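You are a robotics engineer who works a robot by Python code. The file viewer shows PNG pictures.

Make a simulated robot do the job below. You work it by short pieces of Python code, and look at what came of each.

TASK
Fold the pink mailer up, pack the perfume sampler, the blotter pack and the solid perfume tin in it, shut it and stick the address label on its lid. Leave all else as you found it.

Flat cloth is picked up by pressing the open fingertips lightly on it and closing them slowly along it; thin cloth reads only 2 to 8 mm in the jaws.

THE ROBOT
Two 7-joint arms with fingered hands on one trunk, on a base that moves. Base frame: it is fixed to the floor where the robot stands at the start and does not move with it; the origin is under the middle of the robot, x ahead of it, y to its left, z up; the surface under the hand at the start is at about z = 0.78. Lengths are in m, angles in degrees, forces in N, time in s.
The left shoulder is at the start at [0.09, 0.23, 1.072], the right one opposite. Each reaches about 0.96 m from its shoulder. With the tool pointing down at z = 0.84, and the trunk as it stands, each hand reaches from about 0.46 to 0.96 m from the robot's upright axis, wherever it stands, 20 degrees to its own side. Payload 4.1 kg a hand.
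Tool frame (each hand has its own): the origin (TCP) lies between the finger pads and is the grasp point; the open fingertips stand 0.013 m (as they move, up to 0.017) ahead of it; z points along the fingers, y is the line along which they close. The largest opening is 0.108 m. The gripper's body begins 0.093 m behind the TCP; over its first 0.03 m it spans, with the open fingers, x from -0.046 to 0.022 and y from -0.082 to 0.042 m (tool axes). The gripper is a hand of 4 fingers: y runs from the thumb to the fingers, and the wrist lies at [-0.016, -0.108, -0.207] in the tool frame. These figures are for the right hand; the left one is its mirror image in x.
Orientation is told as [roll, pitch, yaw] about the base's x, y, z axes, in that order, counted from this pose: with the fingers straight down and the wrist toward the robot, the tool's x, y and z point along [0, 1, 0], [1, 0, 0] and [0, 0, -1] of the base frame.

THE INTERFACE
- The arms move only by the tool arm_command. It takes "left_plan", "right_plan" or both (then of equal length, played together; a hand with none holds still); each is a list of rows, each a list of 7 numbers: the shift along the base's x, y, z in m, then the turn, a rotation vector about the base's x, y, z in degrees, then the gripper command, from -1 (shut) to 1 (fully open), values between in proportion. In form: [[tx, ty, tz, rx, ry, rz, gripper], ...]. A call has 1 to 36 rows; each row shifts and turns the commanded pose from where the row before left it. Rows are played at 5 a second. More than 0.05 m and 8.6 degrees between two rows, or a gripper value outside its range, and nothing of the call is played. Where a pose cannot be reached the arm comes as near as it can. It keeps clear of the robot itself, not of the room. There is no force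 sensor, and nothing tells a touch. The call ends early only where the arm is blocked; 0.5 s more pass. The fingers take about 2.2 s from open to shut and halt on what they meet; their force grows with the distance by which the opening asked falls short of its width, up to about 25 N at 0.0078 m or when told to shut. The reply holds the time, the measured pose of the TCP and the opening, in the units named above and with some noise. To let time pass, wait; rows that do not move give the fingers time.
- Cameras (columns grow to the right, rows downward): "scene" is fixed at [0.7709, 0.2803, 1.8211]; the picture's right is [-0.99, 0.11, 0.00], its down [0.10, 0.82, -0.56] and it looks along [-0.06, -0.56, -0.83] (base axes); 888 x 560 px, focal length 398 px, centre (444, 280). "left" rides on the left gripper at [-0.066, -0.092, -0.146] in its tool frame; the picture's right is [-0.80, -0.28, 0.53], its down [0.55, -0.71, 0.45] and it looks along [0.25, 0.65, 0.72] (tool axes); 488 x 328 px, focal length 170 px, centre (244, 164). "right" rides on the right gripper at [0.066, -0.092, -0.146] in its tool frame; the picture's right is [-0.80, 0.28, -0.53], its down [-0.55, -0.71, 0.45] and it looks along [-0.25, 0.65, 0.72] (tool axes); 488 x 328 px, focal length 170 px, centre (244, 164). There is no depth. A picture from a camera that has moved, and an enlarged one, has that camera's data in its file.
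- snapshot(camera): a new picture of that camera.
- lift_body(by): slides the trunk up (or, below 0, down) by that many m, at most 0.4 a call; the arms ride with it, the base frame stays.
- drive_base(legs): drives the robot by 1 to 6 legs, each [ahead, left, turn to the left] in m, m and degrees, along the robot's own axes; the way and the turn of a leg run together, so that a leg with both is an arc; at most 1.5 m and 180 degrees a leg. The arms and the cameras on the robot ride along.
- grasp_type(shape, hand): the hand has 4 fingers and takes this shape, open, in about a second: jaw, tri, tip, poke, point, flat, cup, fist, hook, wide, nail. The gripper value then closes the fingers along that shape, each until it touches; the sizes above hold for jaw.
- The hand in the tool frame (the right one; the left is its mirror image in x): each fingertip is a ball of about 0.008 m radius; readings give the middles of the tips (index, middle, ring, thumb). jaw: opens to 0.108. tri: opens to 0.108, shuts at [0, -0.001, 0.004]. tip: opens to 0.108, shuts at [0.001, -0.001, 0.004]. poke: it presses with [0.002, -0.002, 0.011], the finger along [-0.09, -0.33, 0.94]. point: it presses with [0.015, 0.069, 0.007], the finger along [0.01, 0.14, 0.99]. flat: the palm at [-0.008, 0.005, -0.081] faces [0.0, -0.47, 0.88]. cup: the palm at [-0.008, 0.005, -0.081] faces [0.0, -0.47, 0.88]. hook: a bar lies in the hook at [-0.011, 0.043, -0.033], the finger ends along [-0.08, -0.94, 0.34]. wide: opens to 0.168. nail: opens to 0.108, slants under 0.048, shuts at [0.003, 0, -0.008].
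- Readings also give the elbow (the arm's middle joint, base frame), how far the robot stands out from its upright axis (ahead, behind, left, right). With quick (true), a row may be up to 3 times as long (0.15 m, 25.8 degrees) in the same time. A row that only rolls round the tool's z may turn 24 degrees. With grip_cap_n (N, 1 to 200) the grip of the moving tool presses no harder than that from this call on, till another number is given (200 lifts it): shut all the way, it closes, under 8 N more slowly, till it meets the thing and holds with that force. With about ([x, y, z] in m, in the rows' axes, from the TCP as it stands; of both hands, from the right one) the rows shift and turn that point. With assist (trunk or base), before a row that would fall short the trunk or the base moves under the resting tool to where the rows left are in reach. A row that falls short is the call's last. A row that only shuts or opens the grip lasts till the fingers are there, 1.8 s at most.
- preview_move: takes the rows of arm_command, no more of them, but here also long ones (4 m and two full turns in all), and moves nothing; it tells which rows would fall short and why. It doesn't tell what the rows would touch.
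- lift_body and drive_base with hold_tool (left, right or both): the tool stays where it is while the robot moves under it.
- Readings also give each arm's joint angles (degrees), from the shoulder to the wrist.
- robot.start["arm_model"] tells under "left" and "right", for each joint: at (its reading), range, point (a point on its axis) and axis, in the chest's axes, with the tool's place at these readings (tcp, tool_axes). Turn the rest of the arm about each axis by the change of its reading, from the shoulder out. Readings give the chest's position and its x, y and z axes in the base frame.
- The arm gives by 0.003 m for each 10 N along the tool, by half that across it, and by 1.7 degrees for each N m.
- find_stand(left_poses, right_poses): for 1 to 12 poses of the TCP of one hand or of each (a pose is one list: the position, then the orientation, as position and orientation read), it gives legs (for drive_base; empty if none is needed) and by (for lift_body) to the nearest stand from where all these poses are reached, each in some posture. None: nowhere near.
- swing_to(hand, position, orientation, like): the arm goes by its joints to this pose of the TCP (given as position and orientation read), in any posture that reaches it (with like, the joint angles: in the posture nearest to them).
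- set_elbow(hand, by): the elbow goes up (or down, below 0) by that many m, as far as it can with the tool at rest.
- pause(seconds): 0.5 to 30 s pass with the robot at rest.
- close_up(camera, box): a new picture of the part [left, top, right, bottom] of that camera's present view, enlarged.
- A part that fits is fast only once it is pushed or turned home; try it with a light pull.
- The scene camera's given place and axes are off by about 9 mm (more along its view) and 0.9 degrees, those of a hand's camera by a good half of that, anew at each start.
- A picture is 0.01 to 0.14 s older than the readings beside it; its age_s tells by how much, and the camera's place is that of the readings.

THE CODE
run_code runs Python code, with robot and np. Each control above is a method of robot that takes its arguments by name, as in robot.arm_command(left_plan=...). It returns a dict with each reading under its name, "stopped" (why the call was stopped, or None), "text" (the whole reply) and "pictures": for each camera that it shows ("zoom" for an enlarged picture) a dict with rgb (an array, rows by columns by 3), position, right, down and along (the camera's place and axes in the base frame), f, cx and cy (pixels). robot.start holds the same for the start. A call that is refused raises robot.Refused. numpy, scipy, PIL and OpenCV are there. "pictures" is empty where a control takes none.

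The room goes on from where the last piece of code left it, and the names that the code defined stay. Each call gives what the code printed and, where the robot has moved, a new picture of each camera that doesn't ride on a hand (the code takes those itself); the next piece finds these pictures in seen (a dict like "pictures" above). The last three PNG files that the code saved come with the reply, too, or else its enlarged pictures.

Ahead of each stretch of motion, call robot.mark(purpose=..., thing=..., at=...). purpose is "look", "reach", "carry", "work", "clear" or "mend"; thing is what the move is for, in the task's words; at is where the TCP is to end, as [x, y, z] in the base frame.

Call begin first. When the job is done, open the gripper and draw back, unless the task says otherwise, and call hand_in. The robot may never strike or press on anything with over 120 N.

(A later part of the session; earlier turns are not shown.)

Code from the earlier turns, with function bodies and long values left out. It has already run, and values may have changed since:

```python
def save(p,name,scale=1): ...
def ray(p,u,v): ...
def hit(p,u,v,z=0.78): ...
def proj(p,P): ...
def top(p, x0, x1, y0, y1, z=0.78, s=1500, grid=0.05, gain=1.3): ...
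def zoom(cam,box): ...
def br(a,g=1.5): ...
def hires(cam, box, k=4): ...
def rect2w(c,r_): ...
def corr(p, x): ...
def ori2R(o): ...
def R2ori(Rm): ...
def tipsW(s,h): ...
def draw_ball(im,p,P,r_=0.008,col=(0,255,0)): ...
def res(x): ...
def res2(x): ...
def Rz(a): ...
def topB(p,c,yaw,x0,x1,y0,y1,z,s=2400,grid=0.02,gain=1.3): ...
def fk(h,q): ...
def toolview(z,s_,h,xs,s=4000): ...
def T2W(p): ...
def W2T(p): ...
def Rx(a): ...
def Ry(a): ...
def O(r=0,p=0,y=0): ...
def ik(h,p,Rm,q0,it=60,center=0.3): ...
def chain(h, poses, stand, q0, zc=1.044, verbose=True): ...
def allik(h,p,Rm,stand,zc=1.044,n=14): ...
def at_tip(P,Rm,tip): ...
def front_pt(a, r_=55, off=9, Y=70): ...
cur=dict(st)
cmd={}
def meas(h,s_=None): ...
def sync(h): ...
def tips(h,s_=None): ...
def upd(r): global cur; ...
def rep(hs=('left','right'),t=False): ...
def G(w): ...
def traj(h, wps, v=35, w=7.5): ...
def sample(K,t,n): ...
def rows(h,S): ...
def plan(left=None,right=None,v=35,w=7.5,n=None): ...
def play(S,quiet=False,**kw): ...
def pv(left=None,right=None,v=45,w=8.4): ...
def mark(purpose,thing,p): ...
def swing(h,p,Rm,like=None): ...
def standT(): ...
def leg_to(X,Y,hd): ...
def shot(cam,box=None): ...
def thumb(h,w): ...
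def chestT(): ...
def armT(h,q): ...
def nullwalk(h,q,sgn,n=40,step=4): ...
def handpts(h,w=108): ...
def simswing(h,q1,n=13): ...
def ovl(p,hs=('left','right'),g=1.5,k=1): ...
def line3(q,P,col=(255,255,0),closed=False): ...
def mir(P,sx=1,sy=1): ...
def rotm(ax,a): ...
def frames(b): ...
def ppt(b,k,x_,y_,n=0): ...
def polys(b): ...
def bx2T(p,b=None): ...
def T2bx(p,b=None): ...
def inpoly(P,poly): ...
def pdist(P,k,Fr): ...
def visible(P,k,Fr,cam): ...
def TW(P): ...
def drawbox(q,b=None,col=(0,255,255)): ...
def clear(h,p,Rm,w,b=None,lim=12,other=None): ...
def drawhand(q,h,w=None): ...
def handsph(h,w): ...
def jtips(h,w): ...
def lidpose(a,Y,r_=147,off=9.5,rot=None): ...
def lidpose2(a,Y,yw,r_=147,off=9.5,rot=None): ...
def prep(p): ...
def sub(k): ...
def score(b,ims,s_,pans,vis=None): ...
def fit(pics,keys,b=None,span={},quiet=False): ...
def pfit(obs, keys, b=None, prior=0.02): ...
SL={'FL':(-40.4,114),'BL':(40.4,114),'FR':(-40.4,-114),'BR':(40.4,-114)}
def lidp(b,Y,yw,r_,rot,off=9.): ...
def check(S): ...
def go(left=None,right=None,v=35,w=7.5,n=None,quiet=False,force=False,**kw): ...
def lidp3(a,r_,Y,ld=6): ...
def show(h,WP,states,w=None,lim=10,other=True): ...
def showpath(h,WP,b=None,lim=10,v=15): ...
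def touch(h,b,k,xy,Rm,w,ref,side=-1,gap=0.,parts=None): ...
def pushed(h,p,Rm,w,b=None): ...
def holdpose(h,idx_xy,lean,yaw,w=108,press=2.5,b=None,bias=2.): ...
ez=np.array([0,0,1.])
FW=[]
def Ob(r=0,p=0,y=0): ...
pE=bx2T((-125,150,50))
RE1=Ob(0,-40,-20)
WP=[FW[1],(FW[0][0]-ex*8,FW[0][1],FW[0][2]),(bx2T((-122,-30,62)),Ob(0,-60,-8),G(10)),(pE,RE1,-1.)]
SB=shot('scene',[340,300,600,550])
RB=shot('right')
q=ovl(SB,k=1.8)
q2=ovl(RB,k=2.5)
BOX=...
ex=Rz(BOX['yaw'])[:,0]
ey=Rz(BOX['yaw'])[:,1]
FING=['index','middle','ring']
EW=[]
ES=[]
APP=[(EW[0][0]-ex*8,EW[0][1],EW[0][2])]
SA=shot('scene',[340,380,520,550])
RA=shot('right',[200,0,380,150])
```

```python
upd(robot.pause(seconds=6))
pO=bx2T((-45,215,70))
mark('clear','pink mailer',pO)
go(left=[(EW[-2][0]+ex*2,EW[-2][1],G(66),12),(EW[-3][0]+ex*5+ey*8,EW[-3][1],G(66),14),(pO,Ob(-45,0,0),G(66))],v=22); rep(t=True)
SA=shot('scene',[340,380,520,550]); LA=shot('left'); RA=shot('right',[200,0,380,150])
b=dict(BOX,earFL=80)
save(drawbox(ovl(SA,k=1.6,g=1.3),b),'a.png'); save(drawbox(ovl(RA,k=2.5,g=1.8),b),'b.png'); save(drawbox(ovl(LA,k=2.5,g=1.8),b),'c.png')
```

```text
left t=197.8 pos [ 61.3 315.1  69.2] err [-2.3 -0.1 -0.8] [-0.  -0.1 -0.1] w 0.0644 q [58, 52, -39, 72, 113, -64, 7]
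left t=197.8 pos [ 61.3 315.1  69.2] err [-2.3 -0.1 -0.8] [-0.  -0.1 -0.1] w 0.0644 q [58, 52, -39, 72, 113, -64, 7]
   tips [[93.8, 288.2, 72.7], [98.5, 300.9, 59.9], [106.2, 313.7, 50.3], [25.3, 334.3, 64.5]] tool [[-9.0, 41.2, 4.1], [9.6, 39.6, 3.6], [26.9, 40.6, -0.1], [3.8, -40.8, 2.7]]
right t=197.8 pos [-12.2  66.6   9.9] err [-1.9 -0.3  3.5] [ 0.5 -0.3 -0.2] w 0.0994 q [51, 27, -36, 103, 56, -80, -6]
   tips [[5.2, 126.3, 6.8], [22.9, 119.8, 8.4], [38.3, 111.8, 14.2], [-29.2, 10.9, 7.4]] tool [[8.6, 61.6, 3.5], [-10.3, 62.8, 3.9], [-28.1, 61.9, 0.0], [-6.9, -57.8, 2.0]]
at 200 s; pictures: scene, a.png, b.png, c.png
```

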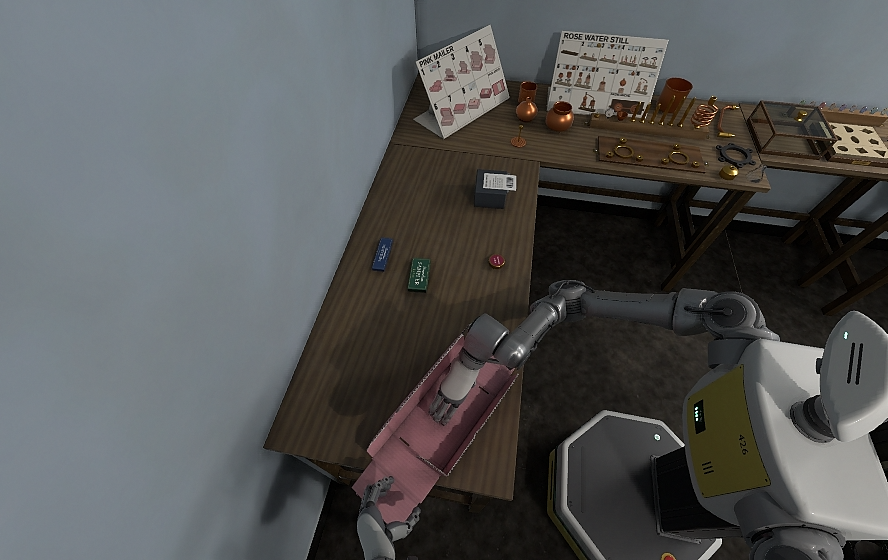

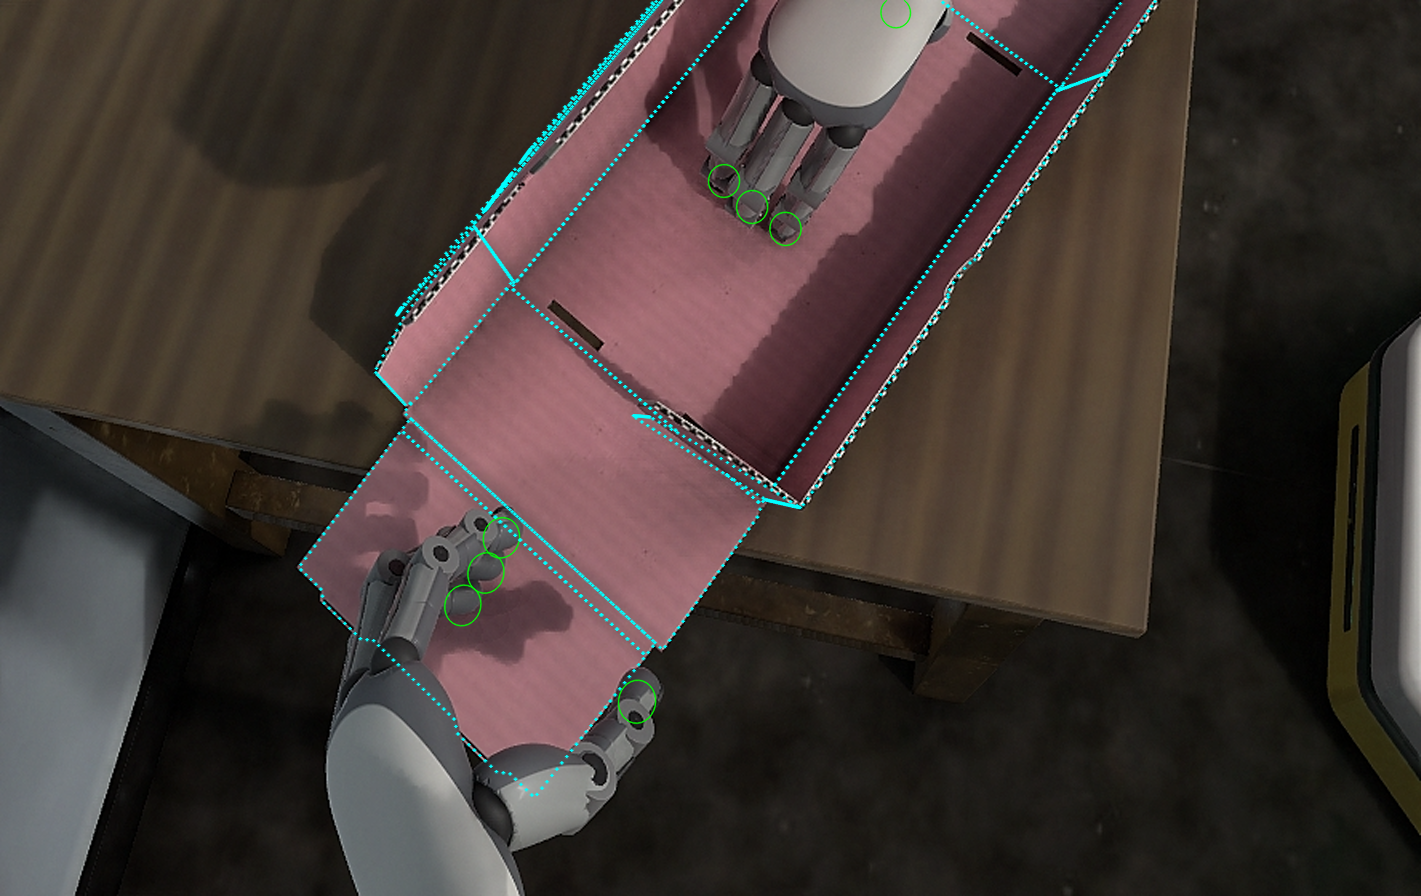

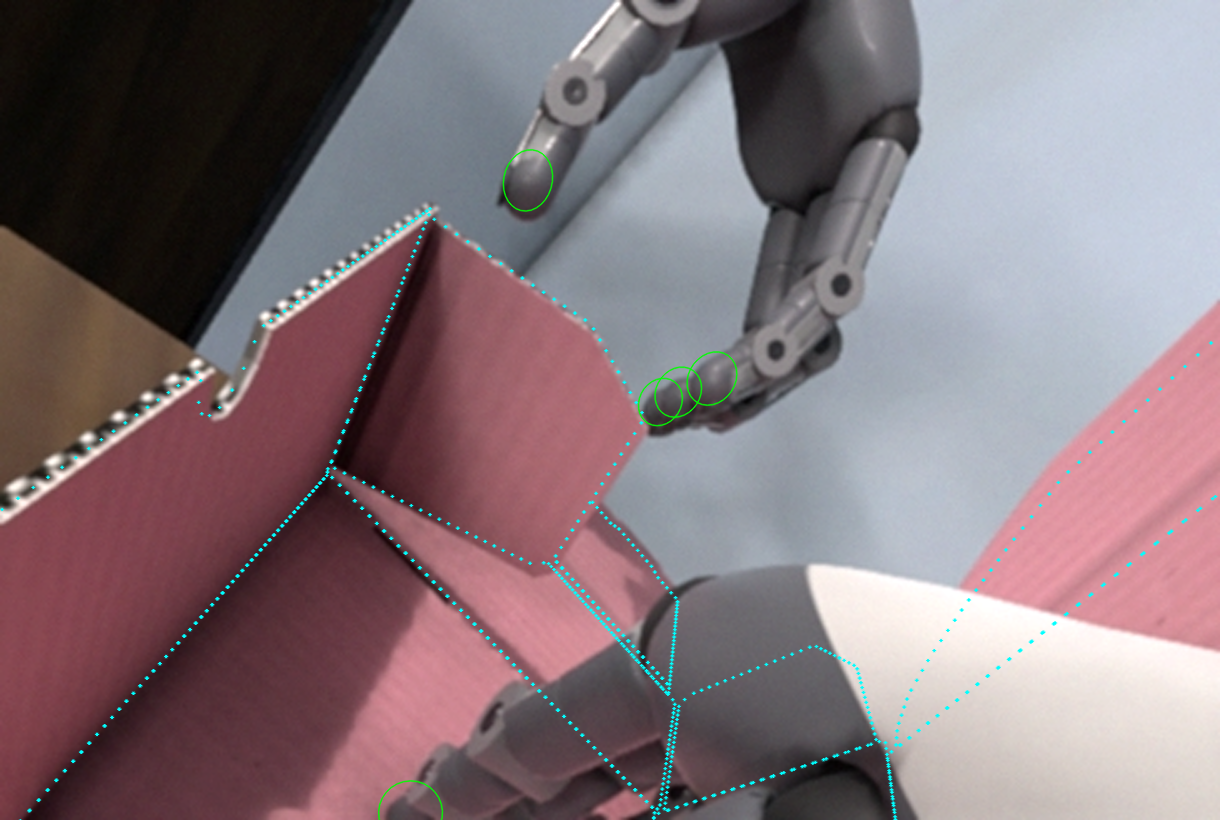

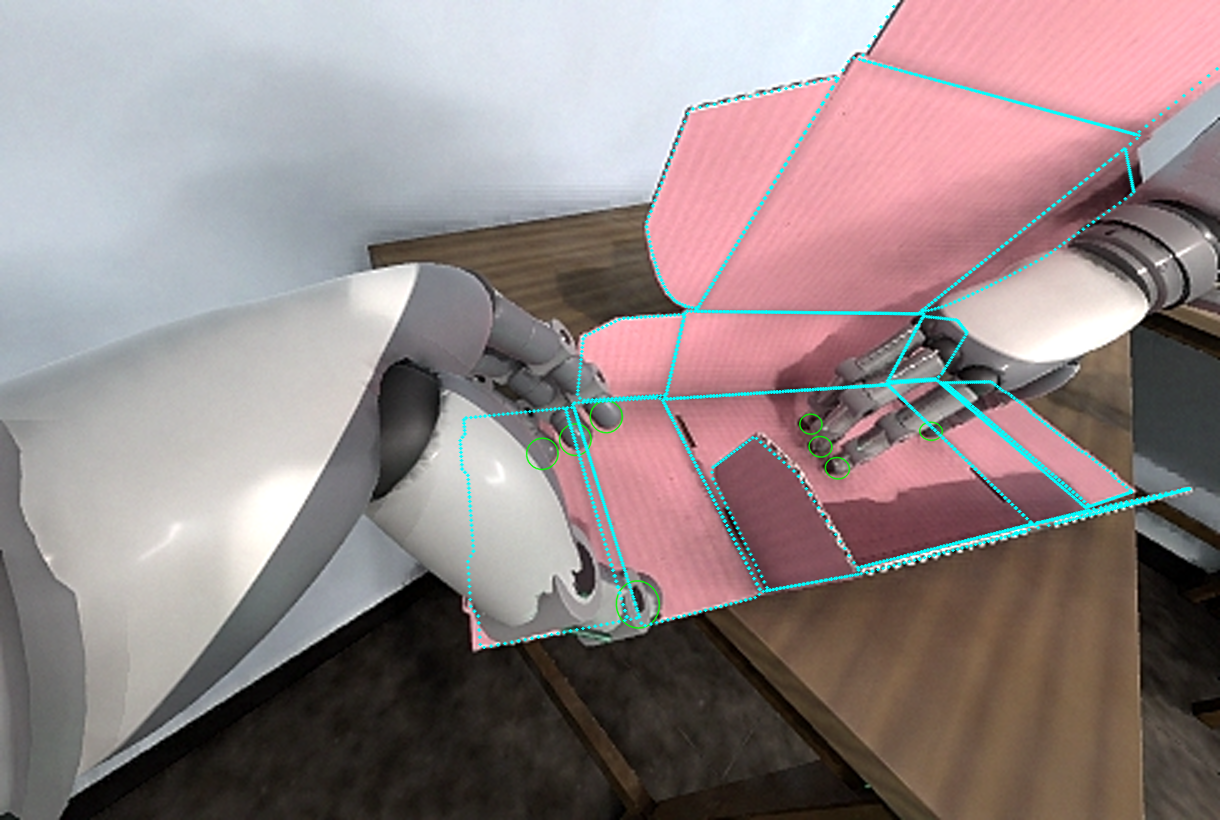

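```python
BOX['earFL']=84.
def Ob(r=0,p=0,y=0): return O(r,p,y+BOX['yaw'])
def earB_plan(h,s_,bk=76):
    sg=1 if s_=='L' else -1; EW=[];ES=[]
    for a,dbk,r_,u_,rl,yw in[(0,0,48,42,-48,-22),(25,5,52,42,-48,-20),(55,5,55,42,-46,-16),(85,2,56,42,-44,-12),(110,-2,56,42,-42,-6),(138,-5,56,42,-40,0)]:
        b=dict(BOX,back=bk+dbk,**{'earB'+s_:a}); Rm=Ob(rl*sg,0,yw*sg)
        EW.append((touch(h,b,'earB'+s_,(76+u_,(118+r_)*sg),Rm,0,jtips(h,0)[0]),Rm,-1.)); ES.append(b)
    return EW,ES
PH5,RH5=holdpose('right',(11,-10),5,90,w=108,press=3.5)
EW,ES=earB_plan('left','L')
for wp,b in zip(EW,ES): print(np.round(T2bx(wp[0])),clear('left',wp[0],wp[1],0,b,12,other=(PH5,RH5,106)))
def raise_plan(h,s_,b0,lst,X=-8):
    sg=1 if s_=='L' else -1; W_=[];S_=[]
    for a,th,r_,pit,wv in lst:
        b=dict(b0,**{'side'+s_:a,'strip'+s_:th/2,'inner'+s_:th/2}); Rm=Ob(0,pit,-90*sg)
        W_.append((touch(h,b,'inner'+s_,(X,(198.3+r_)*sg),Rm,wv,jtips(h,wv)[1],parts=FING),Rm,G(wv))); S_.append(b)
    return W_,S_
b0=dict(BOX,earBL=84,back=76)
SW,SS_=raise_plan('left','L',b0,[(0,0,52,-92,40),(20,0,54,-90,40),(45,2,54,-82,40),(70,4,54,-72,44),(92,8,54,-64,52),(94,40,54,-56,64)])
for wp,b in zip(SW,SS_): print(np.round(T2bx(wp[0])),clear('left',wp[0],wp[1],54*(wp[2]+1),b,12,other=(PH5,RH5,106)))
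for sb in((-610,10),(-590,40)):
    sT=(*bx2T((*sb,0))[:2],BOX['yaw']); print(np.round(sT))
    chain('left',[('now',*cmd['left'])]+[('e%d'%i,w_[0],w_[1]) for i,w_ in enumerate(EW) if i in(0,3,5)]+[('s%d'%i,w_[0],w_[1]) for i,w_ in enumerate(SW) if i in(0,2,5)]+[('pinch',bx2T((0,117,30)),Ob(0,0,-90))],sT,cur['left_joint angles'])
    chain('right',[('hold',PH5,RH5)],sT,cur['right_joint angles'])
```

```text
[108. 177.  29.] thumb/earBL 0, ring/TABLE 3
[ 70. 183.  37.] thumb/earBL 0, ring/sideL 11, ring/TABLE 11
[ 38. 168.  42.] index/earBL -0
[ 25. 142.  47.] index/wingL 11, index/earBL 0
[ 27. 117.  51.] palm/wingL 11, index/earBL 0
[40. 92. 50.] index/wingL 11, index/earBL 0
[-18. 253. -47.] middle/innerL 0
[-18. 252.   5.] middle/innerL 0
[-18. 226.  60.] middle/innerL 0
[-18. 183.  93.] index/innerL 0
[-18. 135. 102.] index/innerL 0
[-18. 107.  89.] thumb/earFL -4, thumb/sideL 2, thumb/stripL 10, index/innerL -0
[-533.  388.  -27.]
now        [ 25  70 -30 132  58 -44  79] err 0.000 0.0 margin 11 elbow [-87 820 152] wrist [ 38 505 205]
e0         [ 46  44 -27  85  94 -61  22] err 0.000 0.0 margin 53 elbow [-12 636 102] wrist [235 402 155]
e3         [ 39  55 -37 116  70 -49  59] err 0.000 0.0 margin 28 elbow [-32 714 115] wrist [106 407 185]
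e5         [ 42  47 -42 118  44 -59  82] err 0.000 0.0 margin 25 elbow [-25 660  90] wrist [ 53 345 198]
s0         [ 37  33 -63  34  18 111  55] err 0.000 0.0 margin 4 elbow [-66 601  12] wrist [ 211  511 -163]
s2         [ 33  48 -49  69   7  83  62] err 0.000 0.0 margin 32 elbow [-59 698  57] wrist [206 502 -19]
s5         [ 46  56 -60  89  -6  52  72] err 0.000 0.0 margin 55 elbow [-15 695 134] wrist [158 407 115]
pinch      [ 80  56 -88  84 -50  52 117] err 0.000 0.0 margin 55 elbow [ 33 613 293] wrist [123 297 237]
hold       [ 61  47 -53 104  91 -64 -31] err 0.000 0.0 margin 40 elbow [-380 -185  181] wrist [-59 -66 213]
[-502.  406.  -27.]
now        [ 25  67 -31 137  51 -48  85] err 0.000 0.0 margin 7 elbow [-55 827 134] wrist [ 38 505 205]
e0         [ 45  45 -31  92  92 -57  28] err 0.000 0.0 margin 52 elbow [ 18 663 102] wrist [235 402 155]
e3         [ 40  54 -40 120  63 -49  66] err 0.000 0.0 margin 24 elbow [  0 725 108] wrist [106 407 185]
e5         [ 42  44 -43 121  40 -63  86] err 0.000 0.0 margin 22 elbow [  4 661  76] wrist [ 53 345 198]
s0         [ 32  35 -56  47  11 102  54] err 0.000 0.0 margin 13 elbow [-52 650  -1] wrist [ 211  511 -163]
s2         [ 30  49 -49  77   6  77  61] err 0.000 0.0 margin 38 elbow [-38 726  48] wrist [206 502 -19]
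s5         [ 46  55 -60  94  -7  46  72] err 0.000 0.0 margin 49 elbow [ 14 711 128] wrist [158 407 115]
pinch      [ 84  55 -92  88 -51  47 121] err 0.000 0.0 margin 50 elbow [ 65 618 306] wrist [123 297 237]
hold       [ 58  52 -52 109  92 -64 -31] err 0.000 0.0 margin 35 elbow [-381 -184  184] wrist [-59 -66 213]
at 200 s; pictures: none, as the robot has not moved
```

```python
sT=(*bx2T((-600,25,0))[:2],BOX['yaw']); print(np.round(sT),leg_to(*sT))
ims=[]
for cam in('scene','right'):
    q=ovl(shot(cam),hs=(),g=2.2,k=1.5 if cam=='scene' else 2.5625)
    line3(q,[(sT[0]+340*np.cos(t),sT[1]+340*np.sin(t),-783) for t in np.linspace(0,6.283,24)],(255,255,0))
    line3(q,[(standT()[0]+340*np.cos(t),standT()[1]+340*np.sin(t),-783) for t in np.linspace(0,6.283,24)],(0,255,0))
    save(q,cam+'.png')
```

```text
[-517.  397.  -27.] [0.08711933581072578, 0.3419023502430231, -27.106235354376317]
at 203 s; pictures: scene.png, right.png
```

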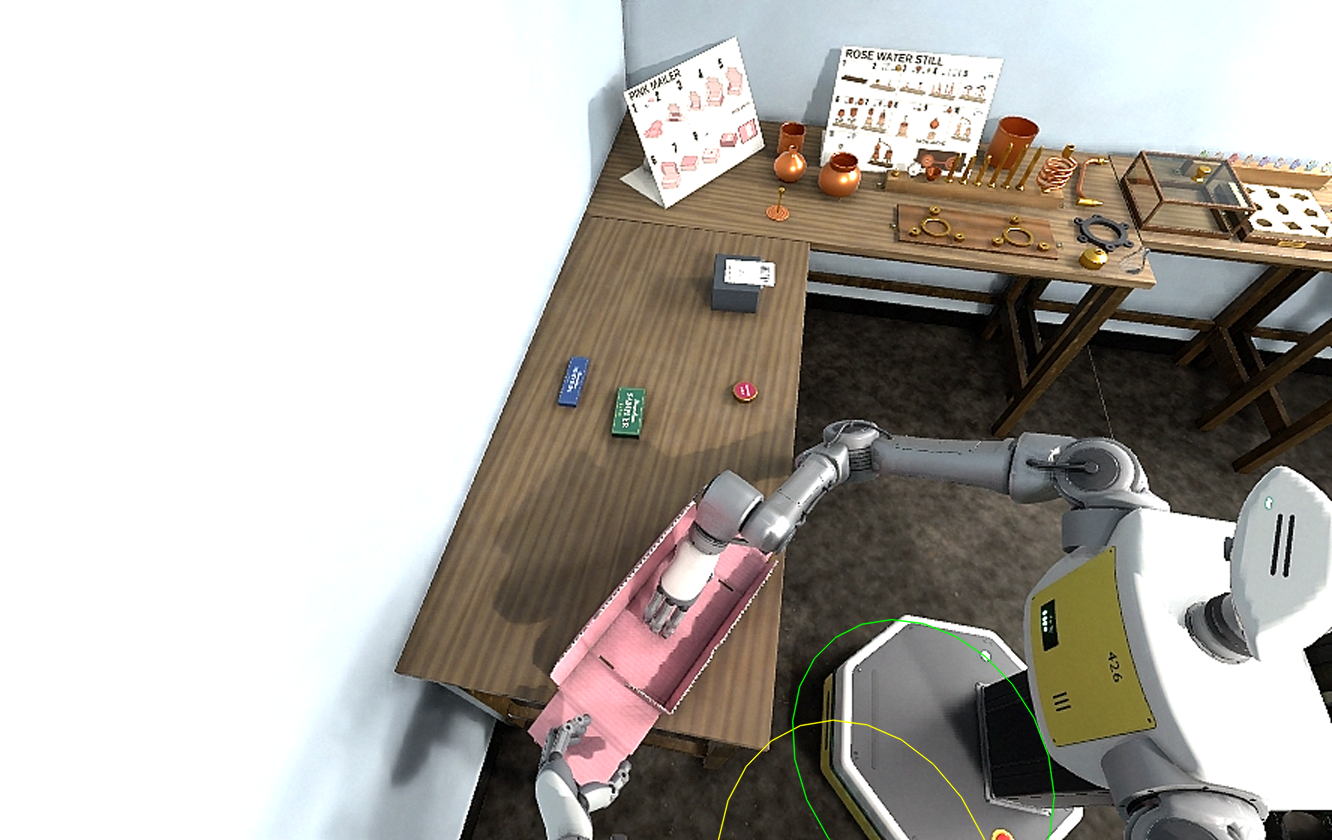

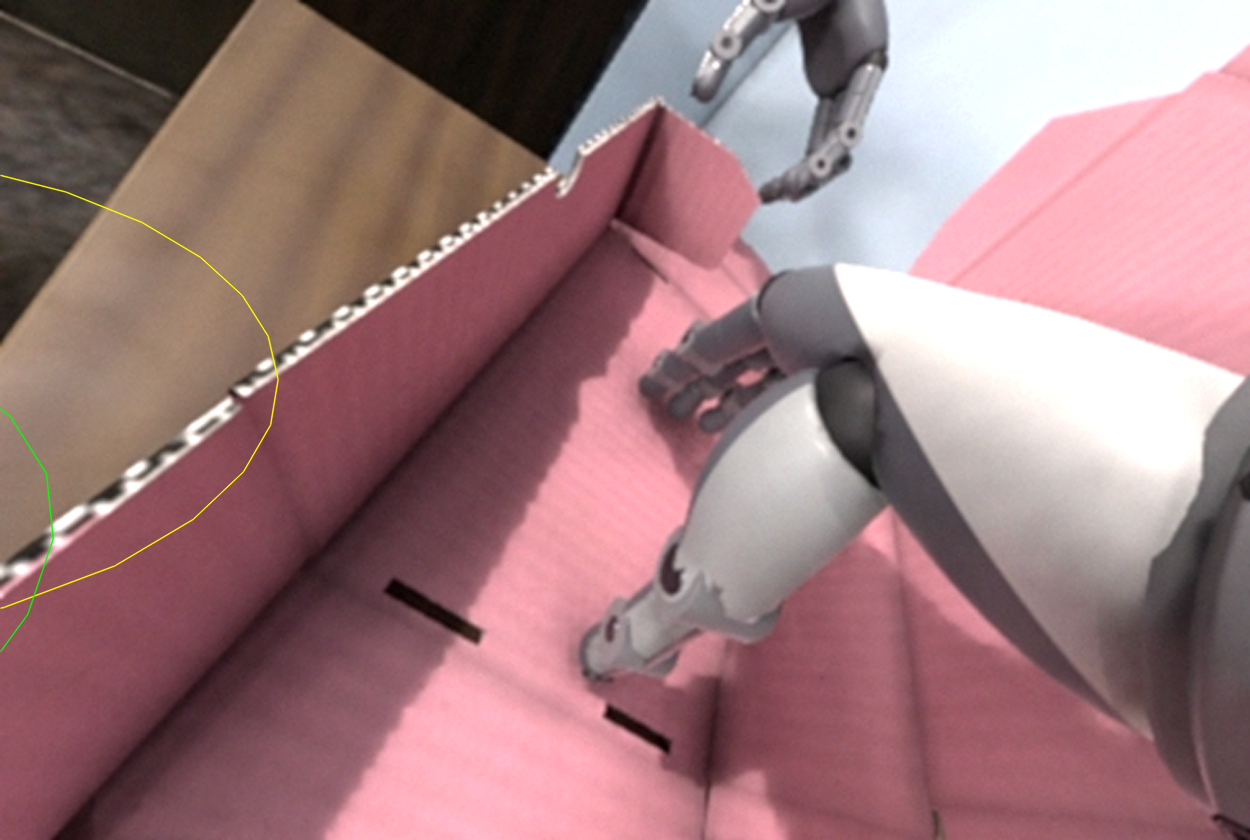

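```python
mark('reach','pink mailer',PH5)
go(right=[(cmd['right'][0]+[0,0,8],None,None),(PH5+[0,0,16],RH5,None)],v=15)
sT=(*bx2T((-615,20,0))[:2],BOX['yaw'])
r=upd(robot.drive_base(legs=[leg_to(*sT)],hold_tool='both')); print(r['text'][:200]); print(standT()); rep()
save(drawbox(ovl(shot('scene',[340,300,600,550]),k=1.8,g=1.3),BOX),'a.png')
```

```text
right t=205.1 pos [-10.4  30.4  21.6] err [-2.6 -0.9 -0.8] [ 0.  -0.   0.2] w 0.1061 q [50, 30, -33, 105, 58, -83, -5]
time: 212.5
left_position: [0.8551, 0.1751, 0.8515]
left_orientation: [-44.9, 0.1, -45.2]
left_grip_width: 0.0644
left_shape: jaw
left_fingertips: [[-0.009, 0.0412, 0.0041], [0.0096, 0.0396, 0.0036], 
(np.float64(-535.6702428825058), np.float64(396.35300473653655), np.float64(-27.177528395307192))
left t=212.5 pos [ 60.3 308.6  68.5] err [-3.3 -6.6 -1.5] [ 0.1  0.  -0.2] w 0.0644 q [31, 75, -40, 133, 53, -38, 86]
right t=212.5 pos [-9.2 23.7 21.1] err [-1.3 -7.6 -1.3] [-0.2 -0.1  0.3] w 0.1061 q [50, 35, -30, 104, 80, -86, -32]
at 213 s; pictures: scene, a.png
```

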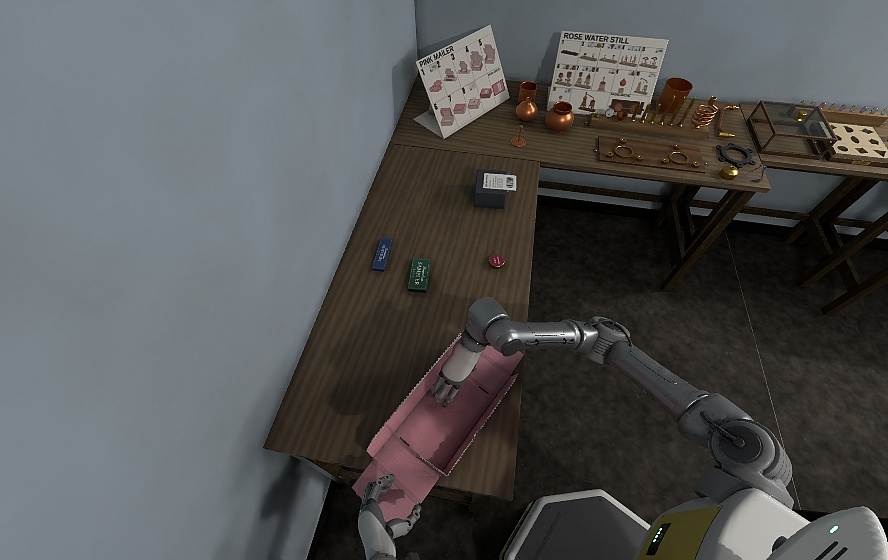

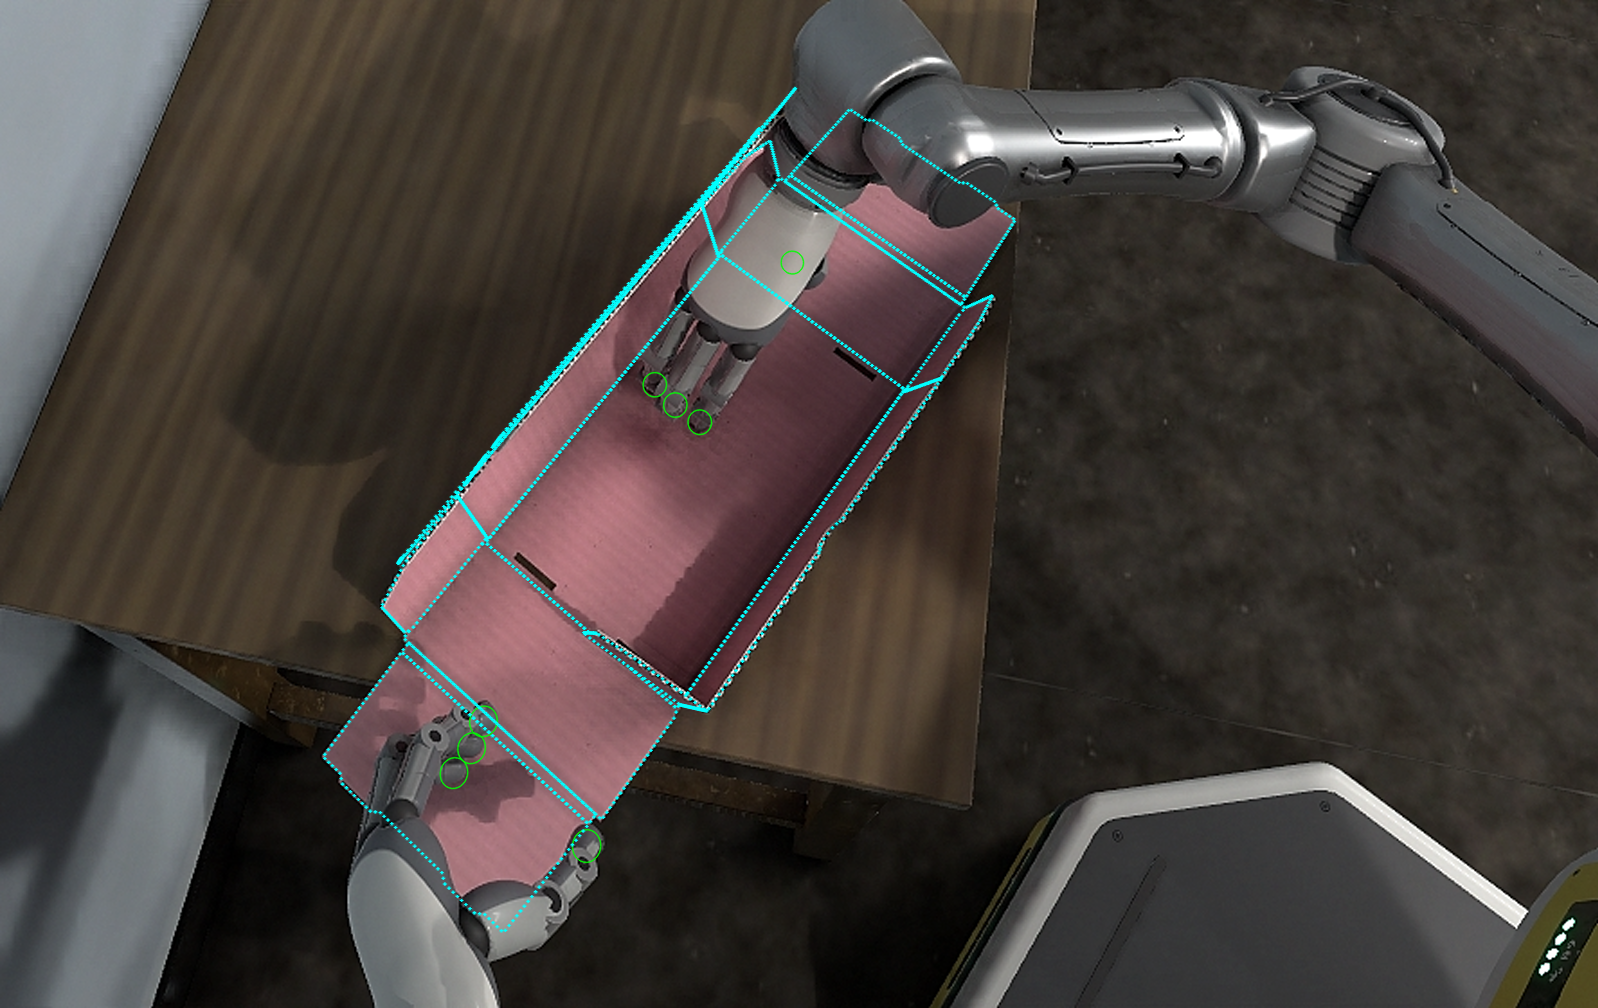

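```python
sync('left'); sync('right')
PH5,RH5=holdpose('right',(16,-10),1,90,w=108,press=3.5)
print(clear('right',PH5,RH5,106,dict(BOX,back=74,lid=22),15))
BOX.update(back=75.,lid=23.)
EW,ES=earB_plan('left','L',75)
APP=[(bx2T((60,225,55)),Ob(-47,0,-12),G(15)),(EW[0][0]+ex*12+ey*35+ez*3,EW[0][1],-1.),(EW[0][0]+ex*10+ez*2,EW[0][1],-1.,15)]
showpath('left',APP,v=10)
mark('reach','pink mailer',EW[0][0])
go(left=APP,right=[(PH5+[0,0,12],RH5,None),(PH5,RH5,None,4)],v=28); rep(t=True)
SA=shot('scene',[340,300,600,550])
save(drawbox(ovl(SA,k=1.8,g=1.3),BOX),'a.png'); save(drawbox(ovl(shot('left'),k=2.5,g=1.6),BOX),'b.png')
```

```text
index/base -5, wrist/lid 11, wrist/wingR -11, thumb/sideR -3, index/TABLE -3
16 [206. 241.  33.] ring/TABLE 7
17 [207. 234.  31.] ring/TABLE 5
18 [202. 225.  31.] ring/TABLE 5
19 [197. 216.  30.] ring/TABLE 4
20 [192. 208.  30.] thumb/earBL 9, ring/TABLE 4
left t=214.9 pos [192.2 209.3  31.8] err [0.1 1.4 1.7] [-0.2 -0.1 -0.1] w 0.0 q [55, 52, -44, 82, 108, -50, 18]
right t=214.9 pos [-3.1 29.6  9.3] err [0.  0.7 2.9] [ 0.7 -0.6  0.1] w 0.1039 q [51, 34, -30, 99, 82, -87, -33]
left t=214.9 pos [192.2 209.3  31.8] err [0.1 1.4 1.7] [-0.2 -0.1 -0.1] w 0.0 q [55, 52, -44, 82, 108, -50, 18]
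   tips [[187.4, 200.0, 35.3], [196.9, 208.8, 22.2], [208.4, 217.9, 10.3], [186.2, 211.7, 31.0]] tool [[-9.1, 3.9, 4.9], [9.3, 3.4, 4.0], [27.9, 4.1, 1.1], [-1.4, -5.8, 2.7]]
right t=214.9 pos [-3.1 29.6  9.3] err [0.  0.7 2.9] [ 0.7 -0.6  0.1] w 0.1039 q [51, 34, -30, 99, 82, -87, -33]
   tips [[17.1, 88.5, 6.5], [34.5, 81.1, 6.5], [49.9, 72.2, 10.8], [-24.0, -27.8, 7.0]] tool [[8.6, 61.6, 3.5], [-10.3, 62.8, 3.9], [-28.1, 61.9, 0.0], [-7.2, -60.7, 1.6]]
at 215 s; pictures: scene, a.png, b.png
```

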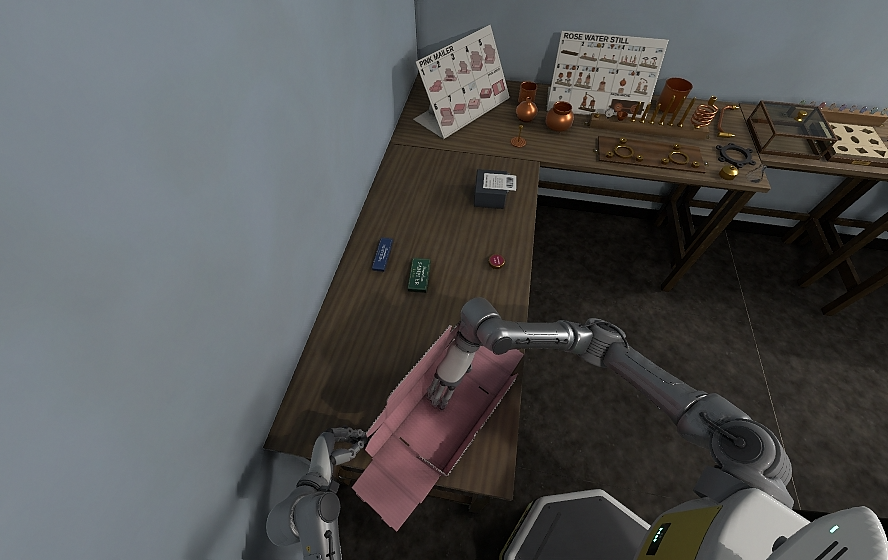

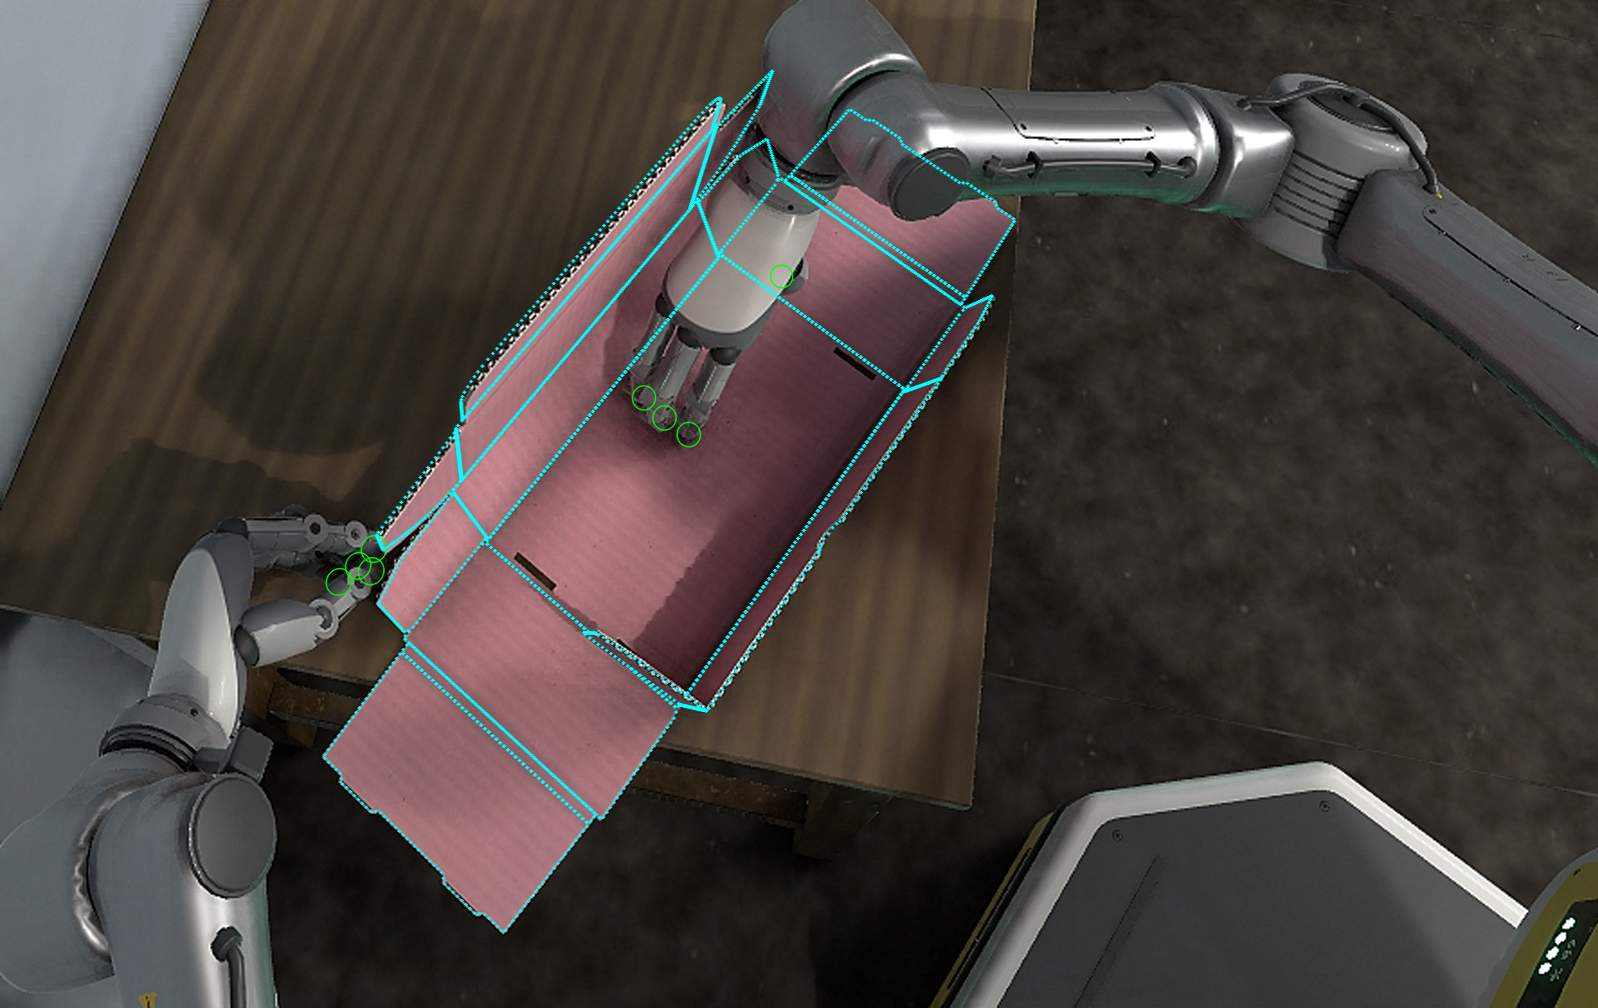

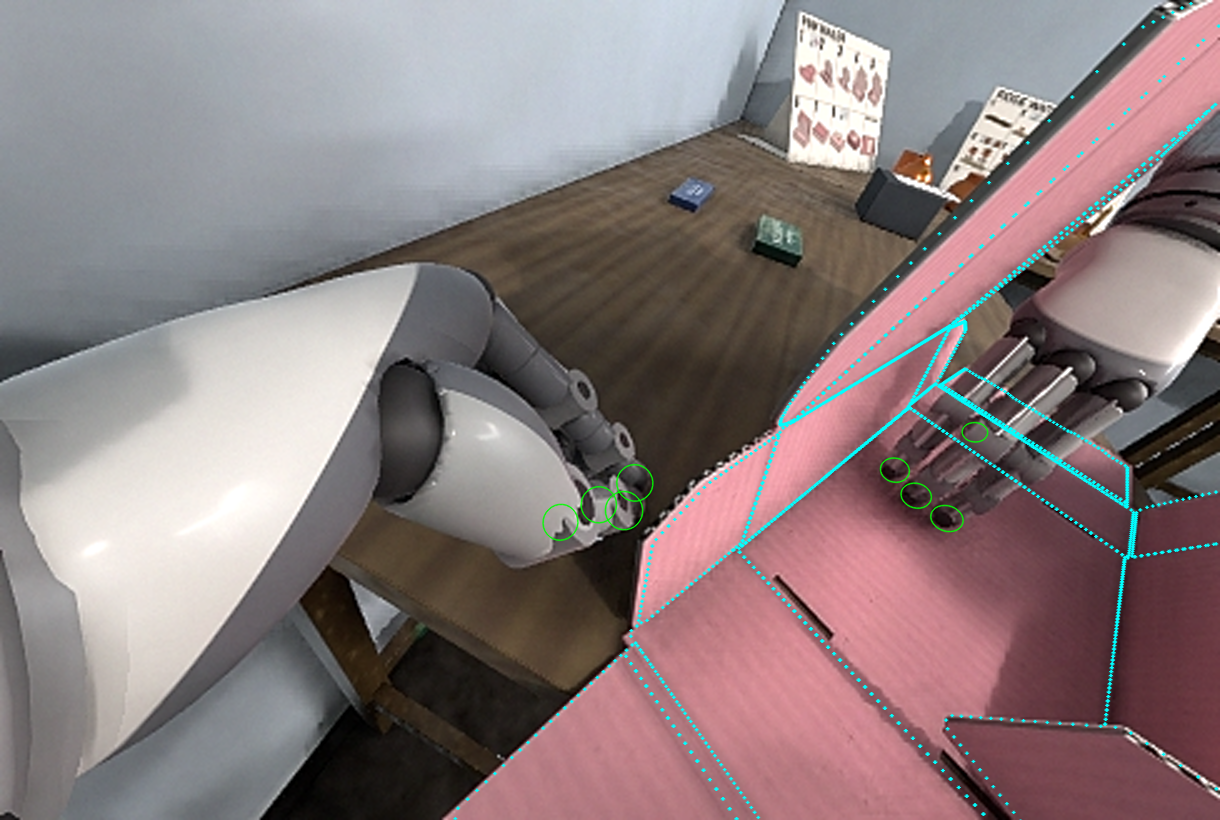

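```python
for wp,b in zip(EW,ES): print(np.round(T2bx(wp[0])),clear('left',wp[0],wp[1],0,b,12,other=(*meas('right'),106)))
EW[0]=(EW[0][0]+ez*2,*EW[0][1:])
mark('work','pink mailer',EW[-1][0])
go(left=EW,v=11); rep(t=True)
SA=shot('scene',[340,350,520,520]); RA=shot('right',[200,0,380,150])
save(drawbox(ovl(SA,k=1.6,g=1.3),ES[-1]),'a.png'); save(drawbox(ovl(shot('left'),k=2.5,g=1.8),ES[-1]),'c.png')
```

```text
[108. 177.  28.] thumb/earBL 0, ring/TABLE 2
[ 71. 183.  37.] thumb/earBL -0, ring/sideL 11, ring/TABLE 11
[ 39. 168.  43.] index/earBL -0
[ 26. 142.  48.] index/earBL 0
[ 28. 117.  52.] index/earBL -0
[41. 92. 50.] index/earBL 0
left t=218.6 pos [ 84.6 166.3  51.5] err [-0.1  0.1  1.5] [-0.3  0.  -0.2] w 0.0 q [49, 54, -53, 119, 44, -51, 90]
left t=218.6 pos [ 84.6 166.3  51.5] err [-0.1  0.1  1.5] [-0.3  0.  -0.2] w 0.0 q [49, 54, -53, 119, 44, -51, 90]
   tips [[84.0, 156.2, 52.5], [88.5, 170.2, 42.9], [97.6, 182.7, 32.6], [78.9, 165.9, 51.2]] tool [[-7.7, 4.1, 5.2], [9.6, 1.7, 3.2], [27.9, 4.1, 1.1], [-2.0, -4.9, 2.1]]
right t=218.6 pos [-2.8 29.8  9.2] err [0.3 0.9 2.8] [ 0.8 -0.6  0.2] w 0.1038 q [51, 33, -30, 99, 82, -87, -33]
   tips [[17.2, 88.7, 6.5], [34.7, 81.3, 6.5], [50.1, 72.5, 10.8], [-23.6, -27.6, 6.8]] tool [[8.6, 61.6, 3.5], [-10.3, 62.8, 3.9], [-28.1, 61.9, 0.0], [-7.2, -60.7, 1.6]]
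at 219 s; pictures: scene, a.png, c.png
```

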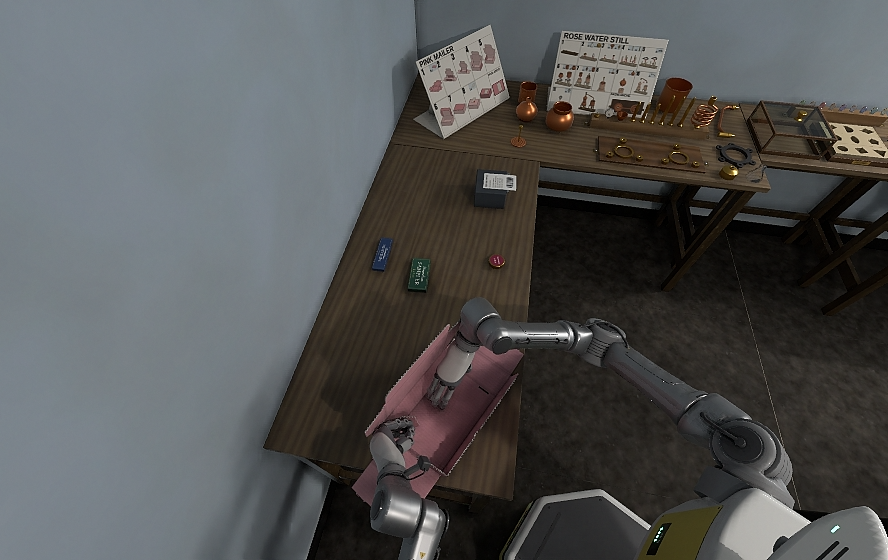

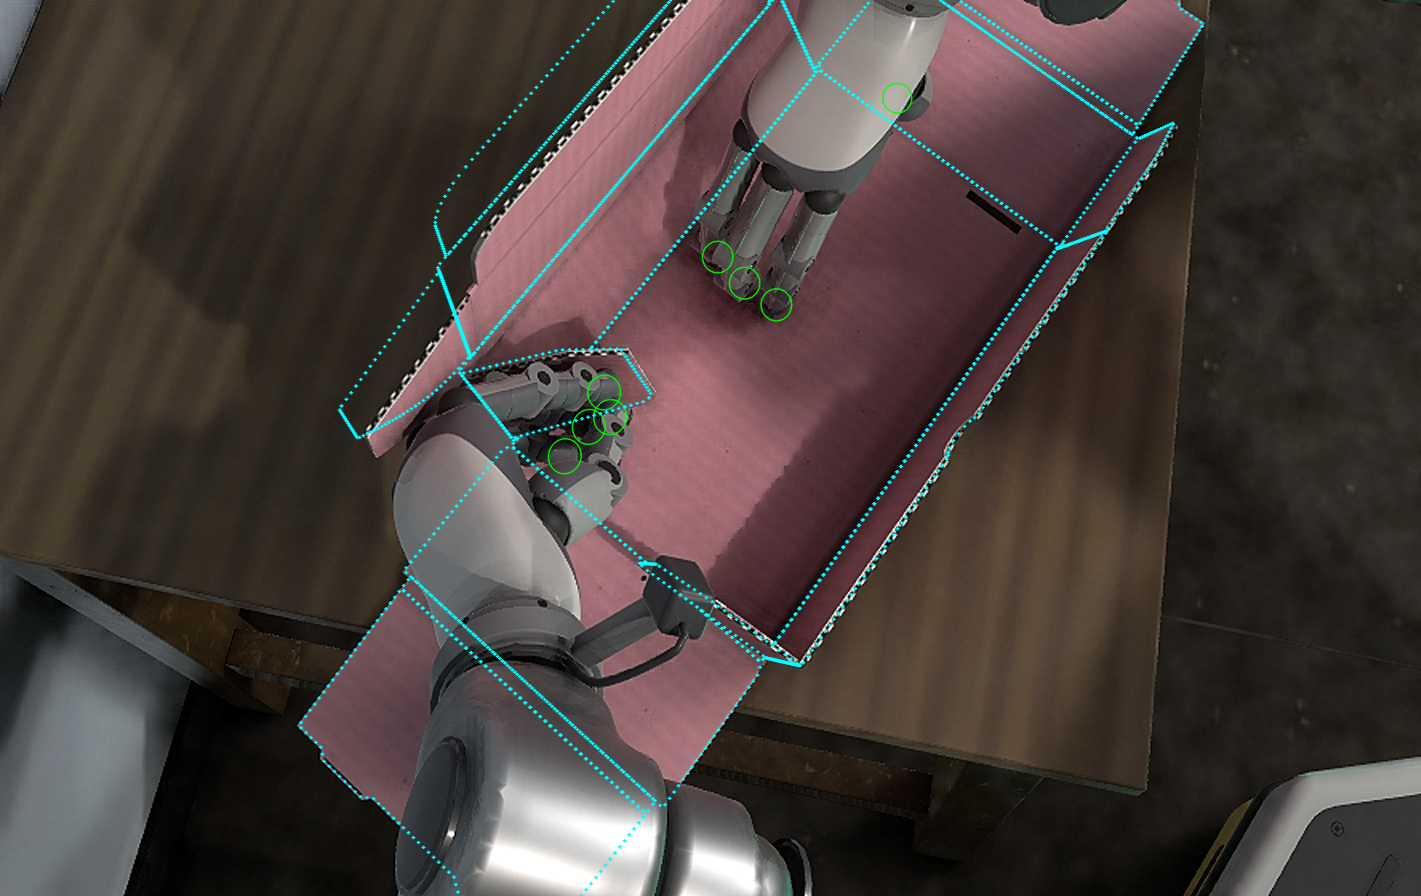

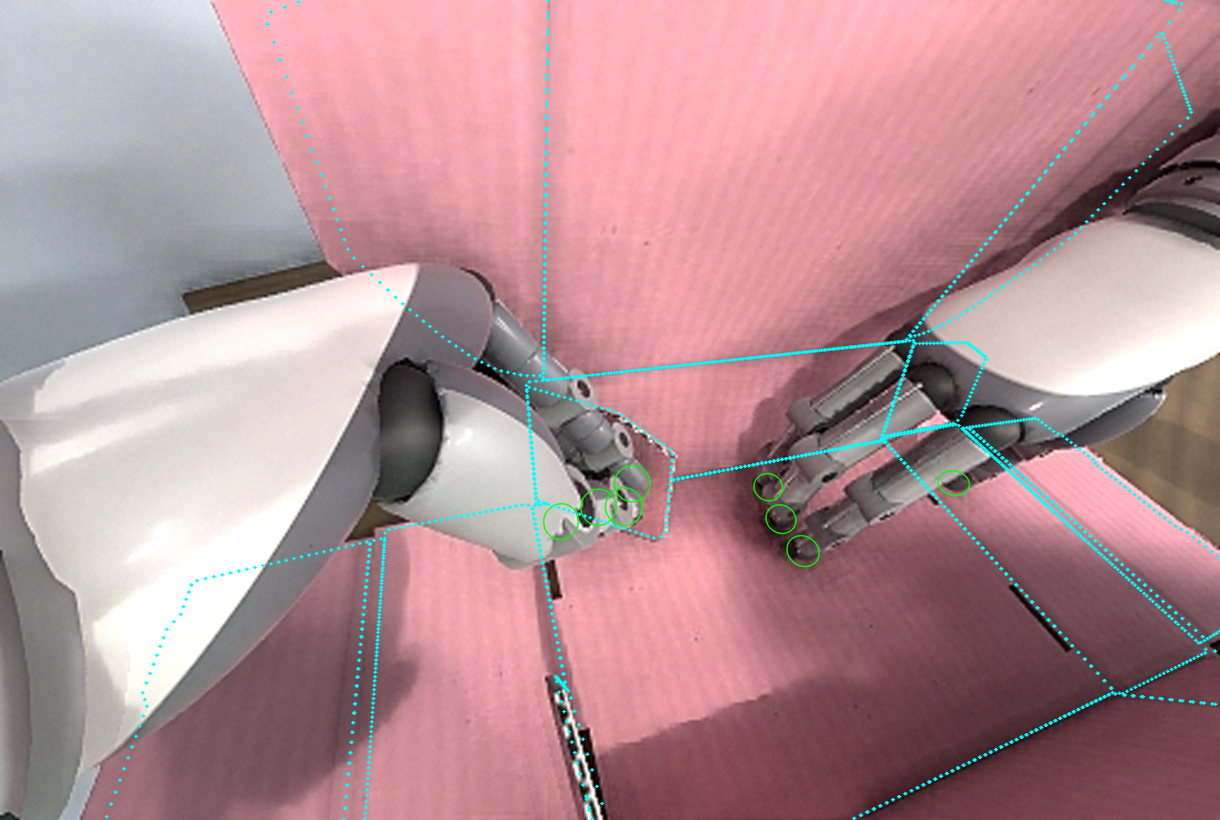

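```python
import inspect
mark('work','back-left ear of the pink mailer',EW[-1][0])
r=upd(robot.pause(seconds=8))
rep(['left','right'])
print(EW)
print(BOX)
```

```text
left t=226.6 pos [ 84.5 166.5  51.3] err [-0.2  0.4  1.3] [-0.3  0.  -0.2] w 0.0 q [49, 54, -53, 119, 44, -51, 90]
right t=226.6 pos [-2.9 30.2  9.6] err [0.2 1.3 3.2] [ 0.9 -0.7  0.2] w 0.104 q [51, 33, -30, 99, 82, -87, -33]
[(array([183.19355782, 212.37034956,  30.07455422]), array([[ 0.50410766,  0.65758876, -0.55986828],
       [ 0.44001277, -0.75337708, -0.48868369],
       [-0.74314483,  0.        , -0.66913061]]), -1.0), (array([152.40309073, 234.08062546,  37.06016652]), array([[ 0.48844435,  0.68348066, -0.54247241],
       [ 0.45733783, -0.72996862, -0.50792511],
       [-0.74314483,  0.        , -0.66913061]]), -1.0), (array([116.76546459, 235.09991582,  42.93337086]), array([[ 0.47272423,  0.73273577, -0.48952027],
       [ 0.50900104, -0.68051326, -0.527086  ],
       [-0.7193398 ,  0.        , -0.69465837]]), -1.0), (array([ 93.9580075 , 218.17335661,  48.22968958]), array([[ 0.45156016,  0.77842107, -0.43606658],
       [ 0.55994925, -0.6277425 , -0.54073671],
       [-0.69465837,  0.        , -0.7193398 ]]), -1.0), (array([ 84.61910382, 194.78472331,  51.66059177]), array([[ 0.40348045,  0.83977375, -0.36329543],
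       [ 0.62407352, -0.5429365 , -0.56191832],
       [-0.66913061,  0.        , -0.74314483]]), -1.0), (array([ 84.67888296, 166.19372282,  50.04798983]), array([[ 0.34639149,  0.8919257 , -0.29065697],
       [ 0.68325473, -0.45218198, -0.57331879],
       [-0.64278761,  0.        , -0.76604444]]), -1.0)]
{'front': 72.9963704066125, 'back': 75.0, 'lid': 23.0, 'tuck': 0.0, 'wingL': 0.4711181463075852, 'earFL': 84.0, 'earBL': 0.0, 'sideL': 0.0, 'stripL': 0.0, 'innerL': 0.0, 'wingR': 0.0, 'earFR': 0.0, 'earBR': 0.0, 'sideR': 0.0, 'stripR': 0.0, 'innerR': 0.0, 'x': 6.556521050309618, 'y': 103.09604645109944, 'yaw': -26.88376374968351, 'z': 0.0, 'rx': 0.0, 'ry': 0.0}
at 227 s; pictures: scene
```

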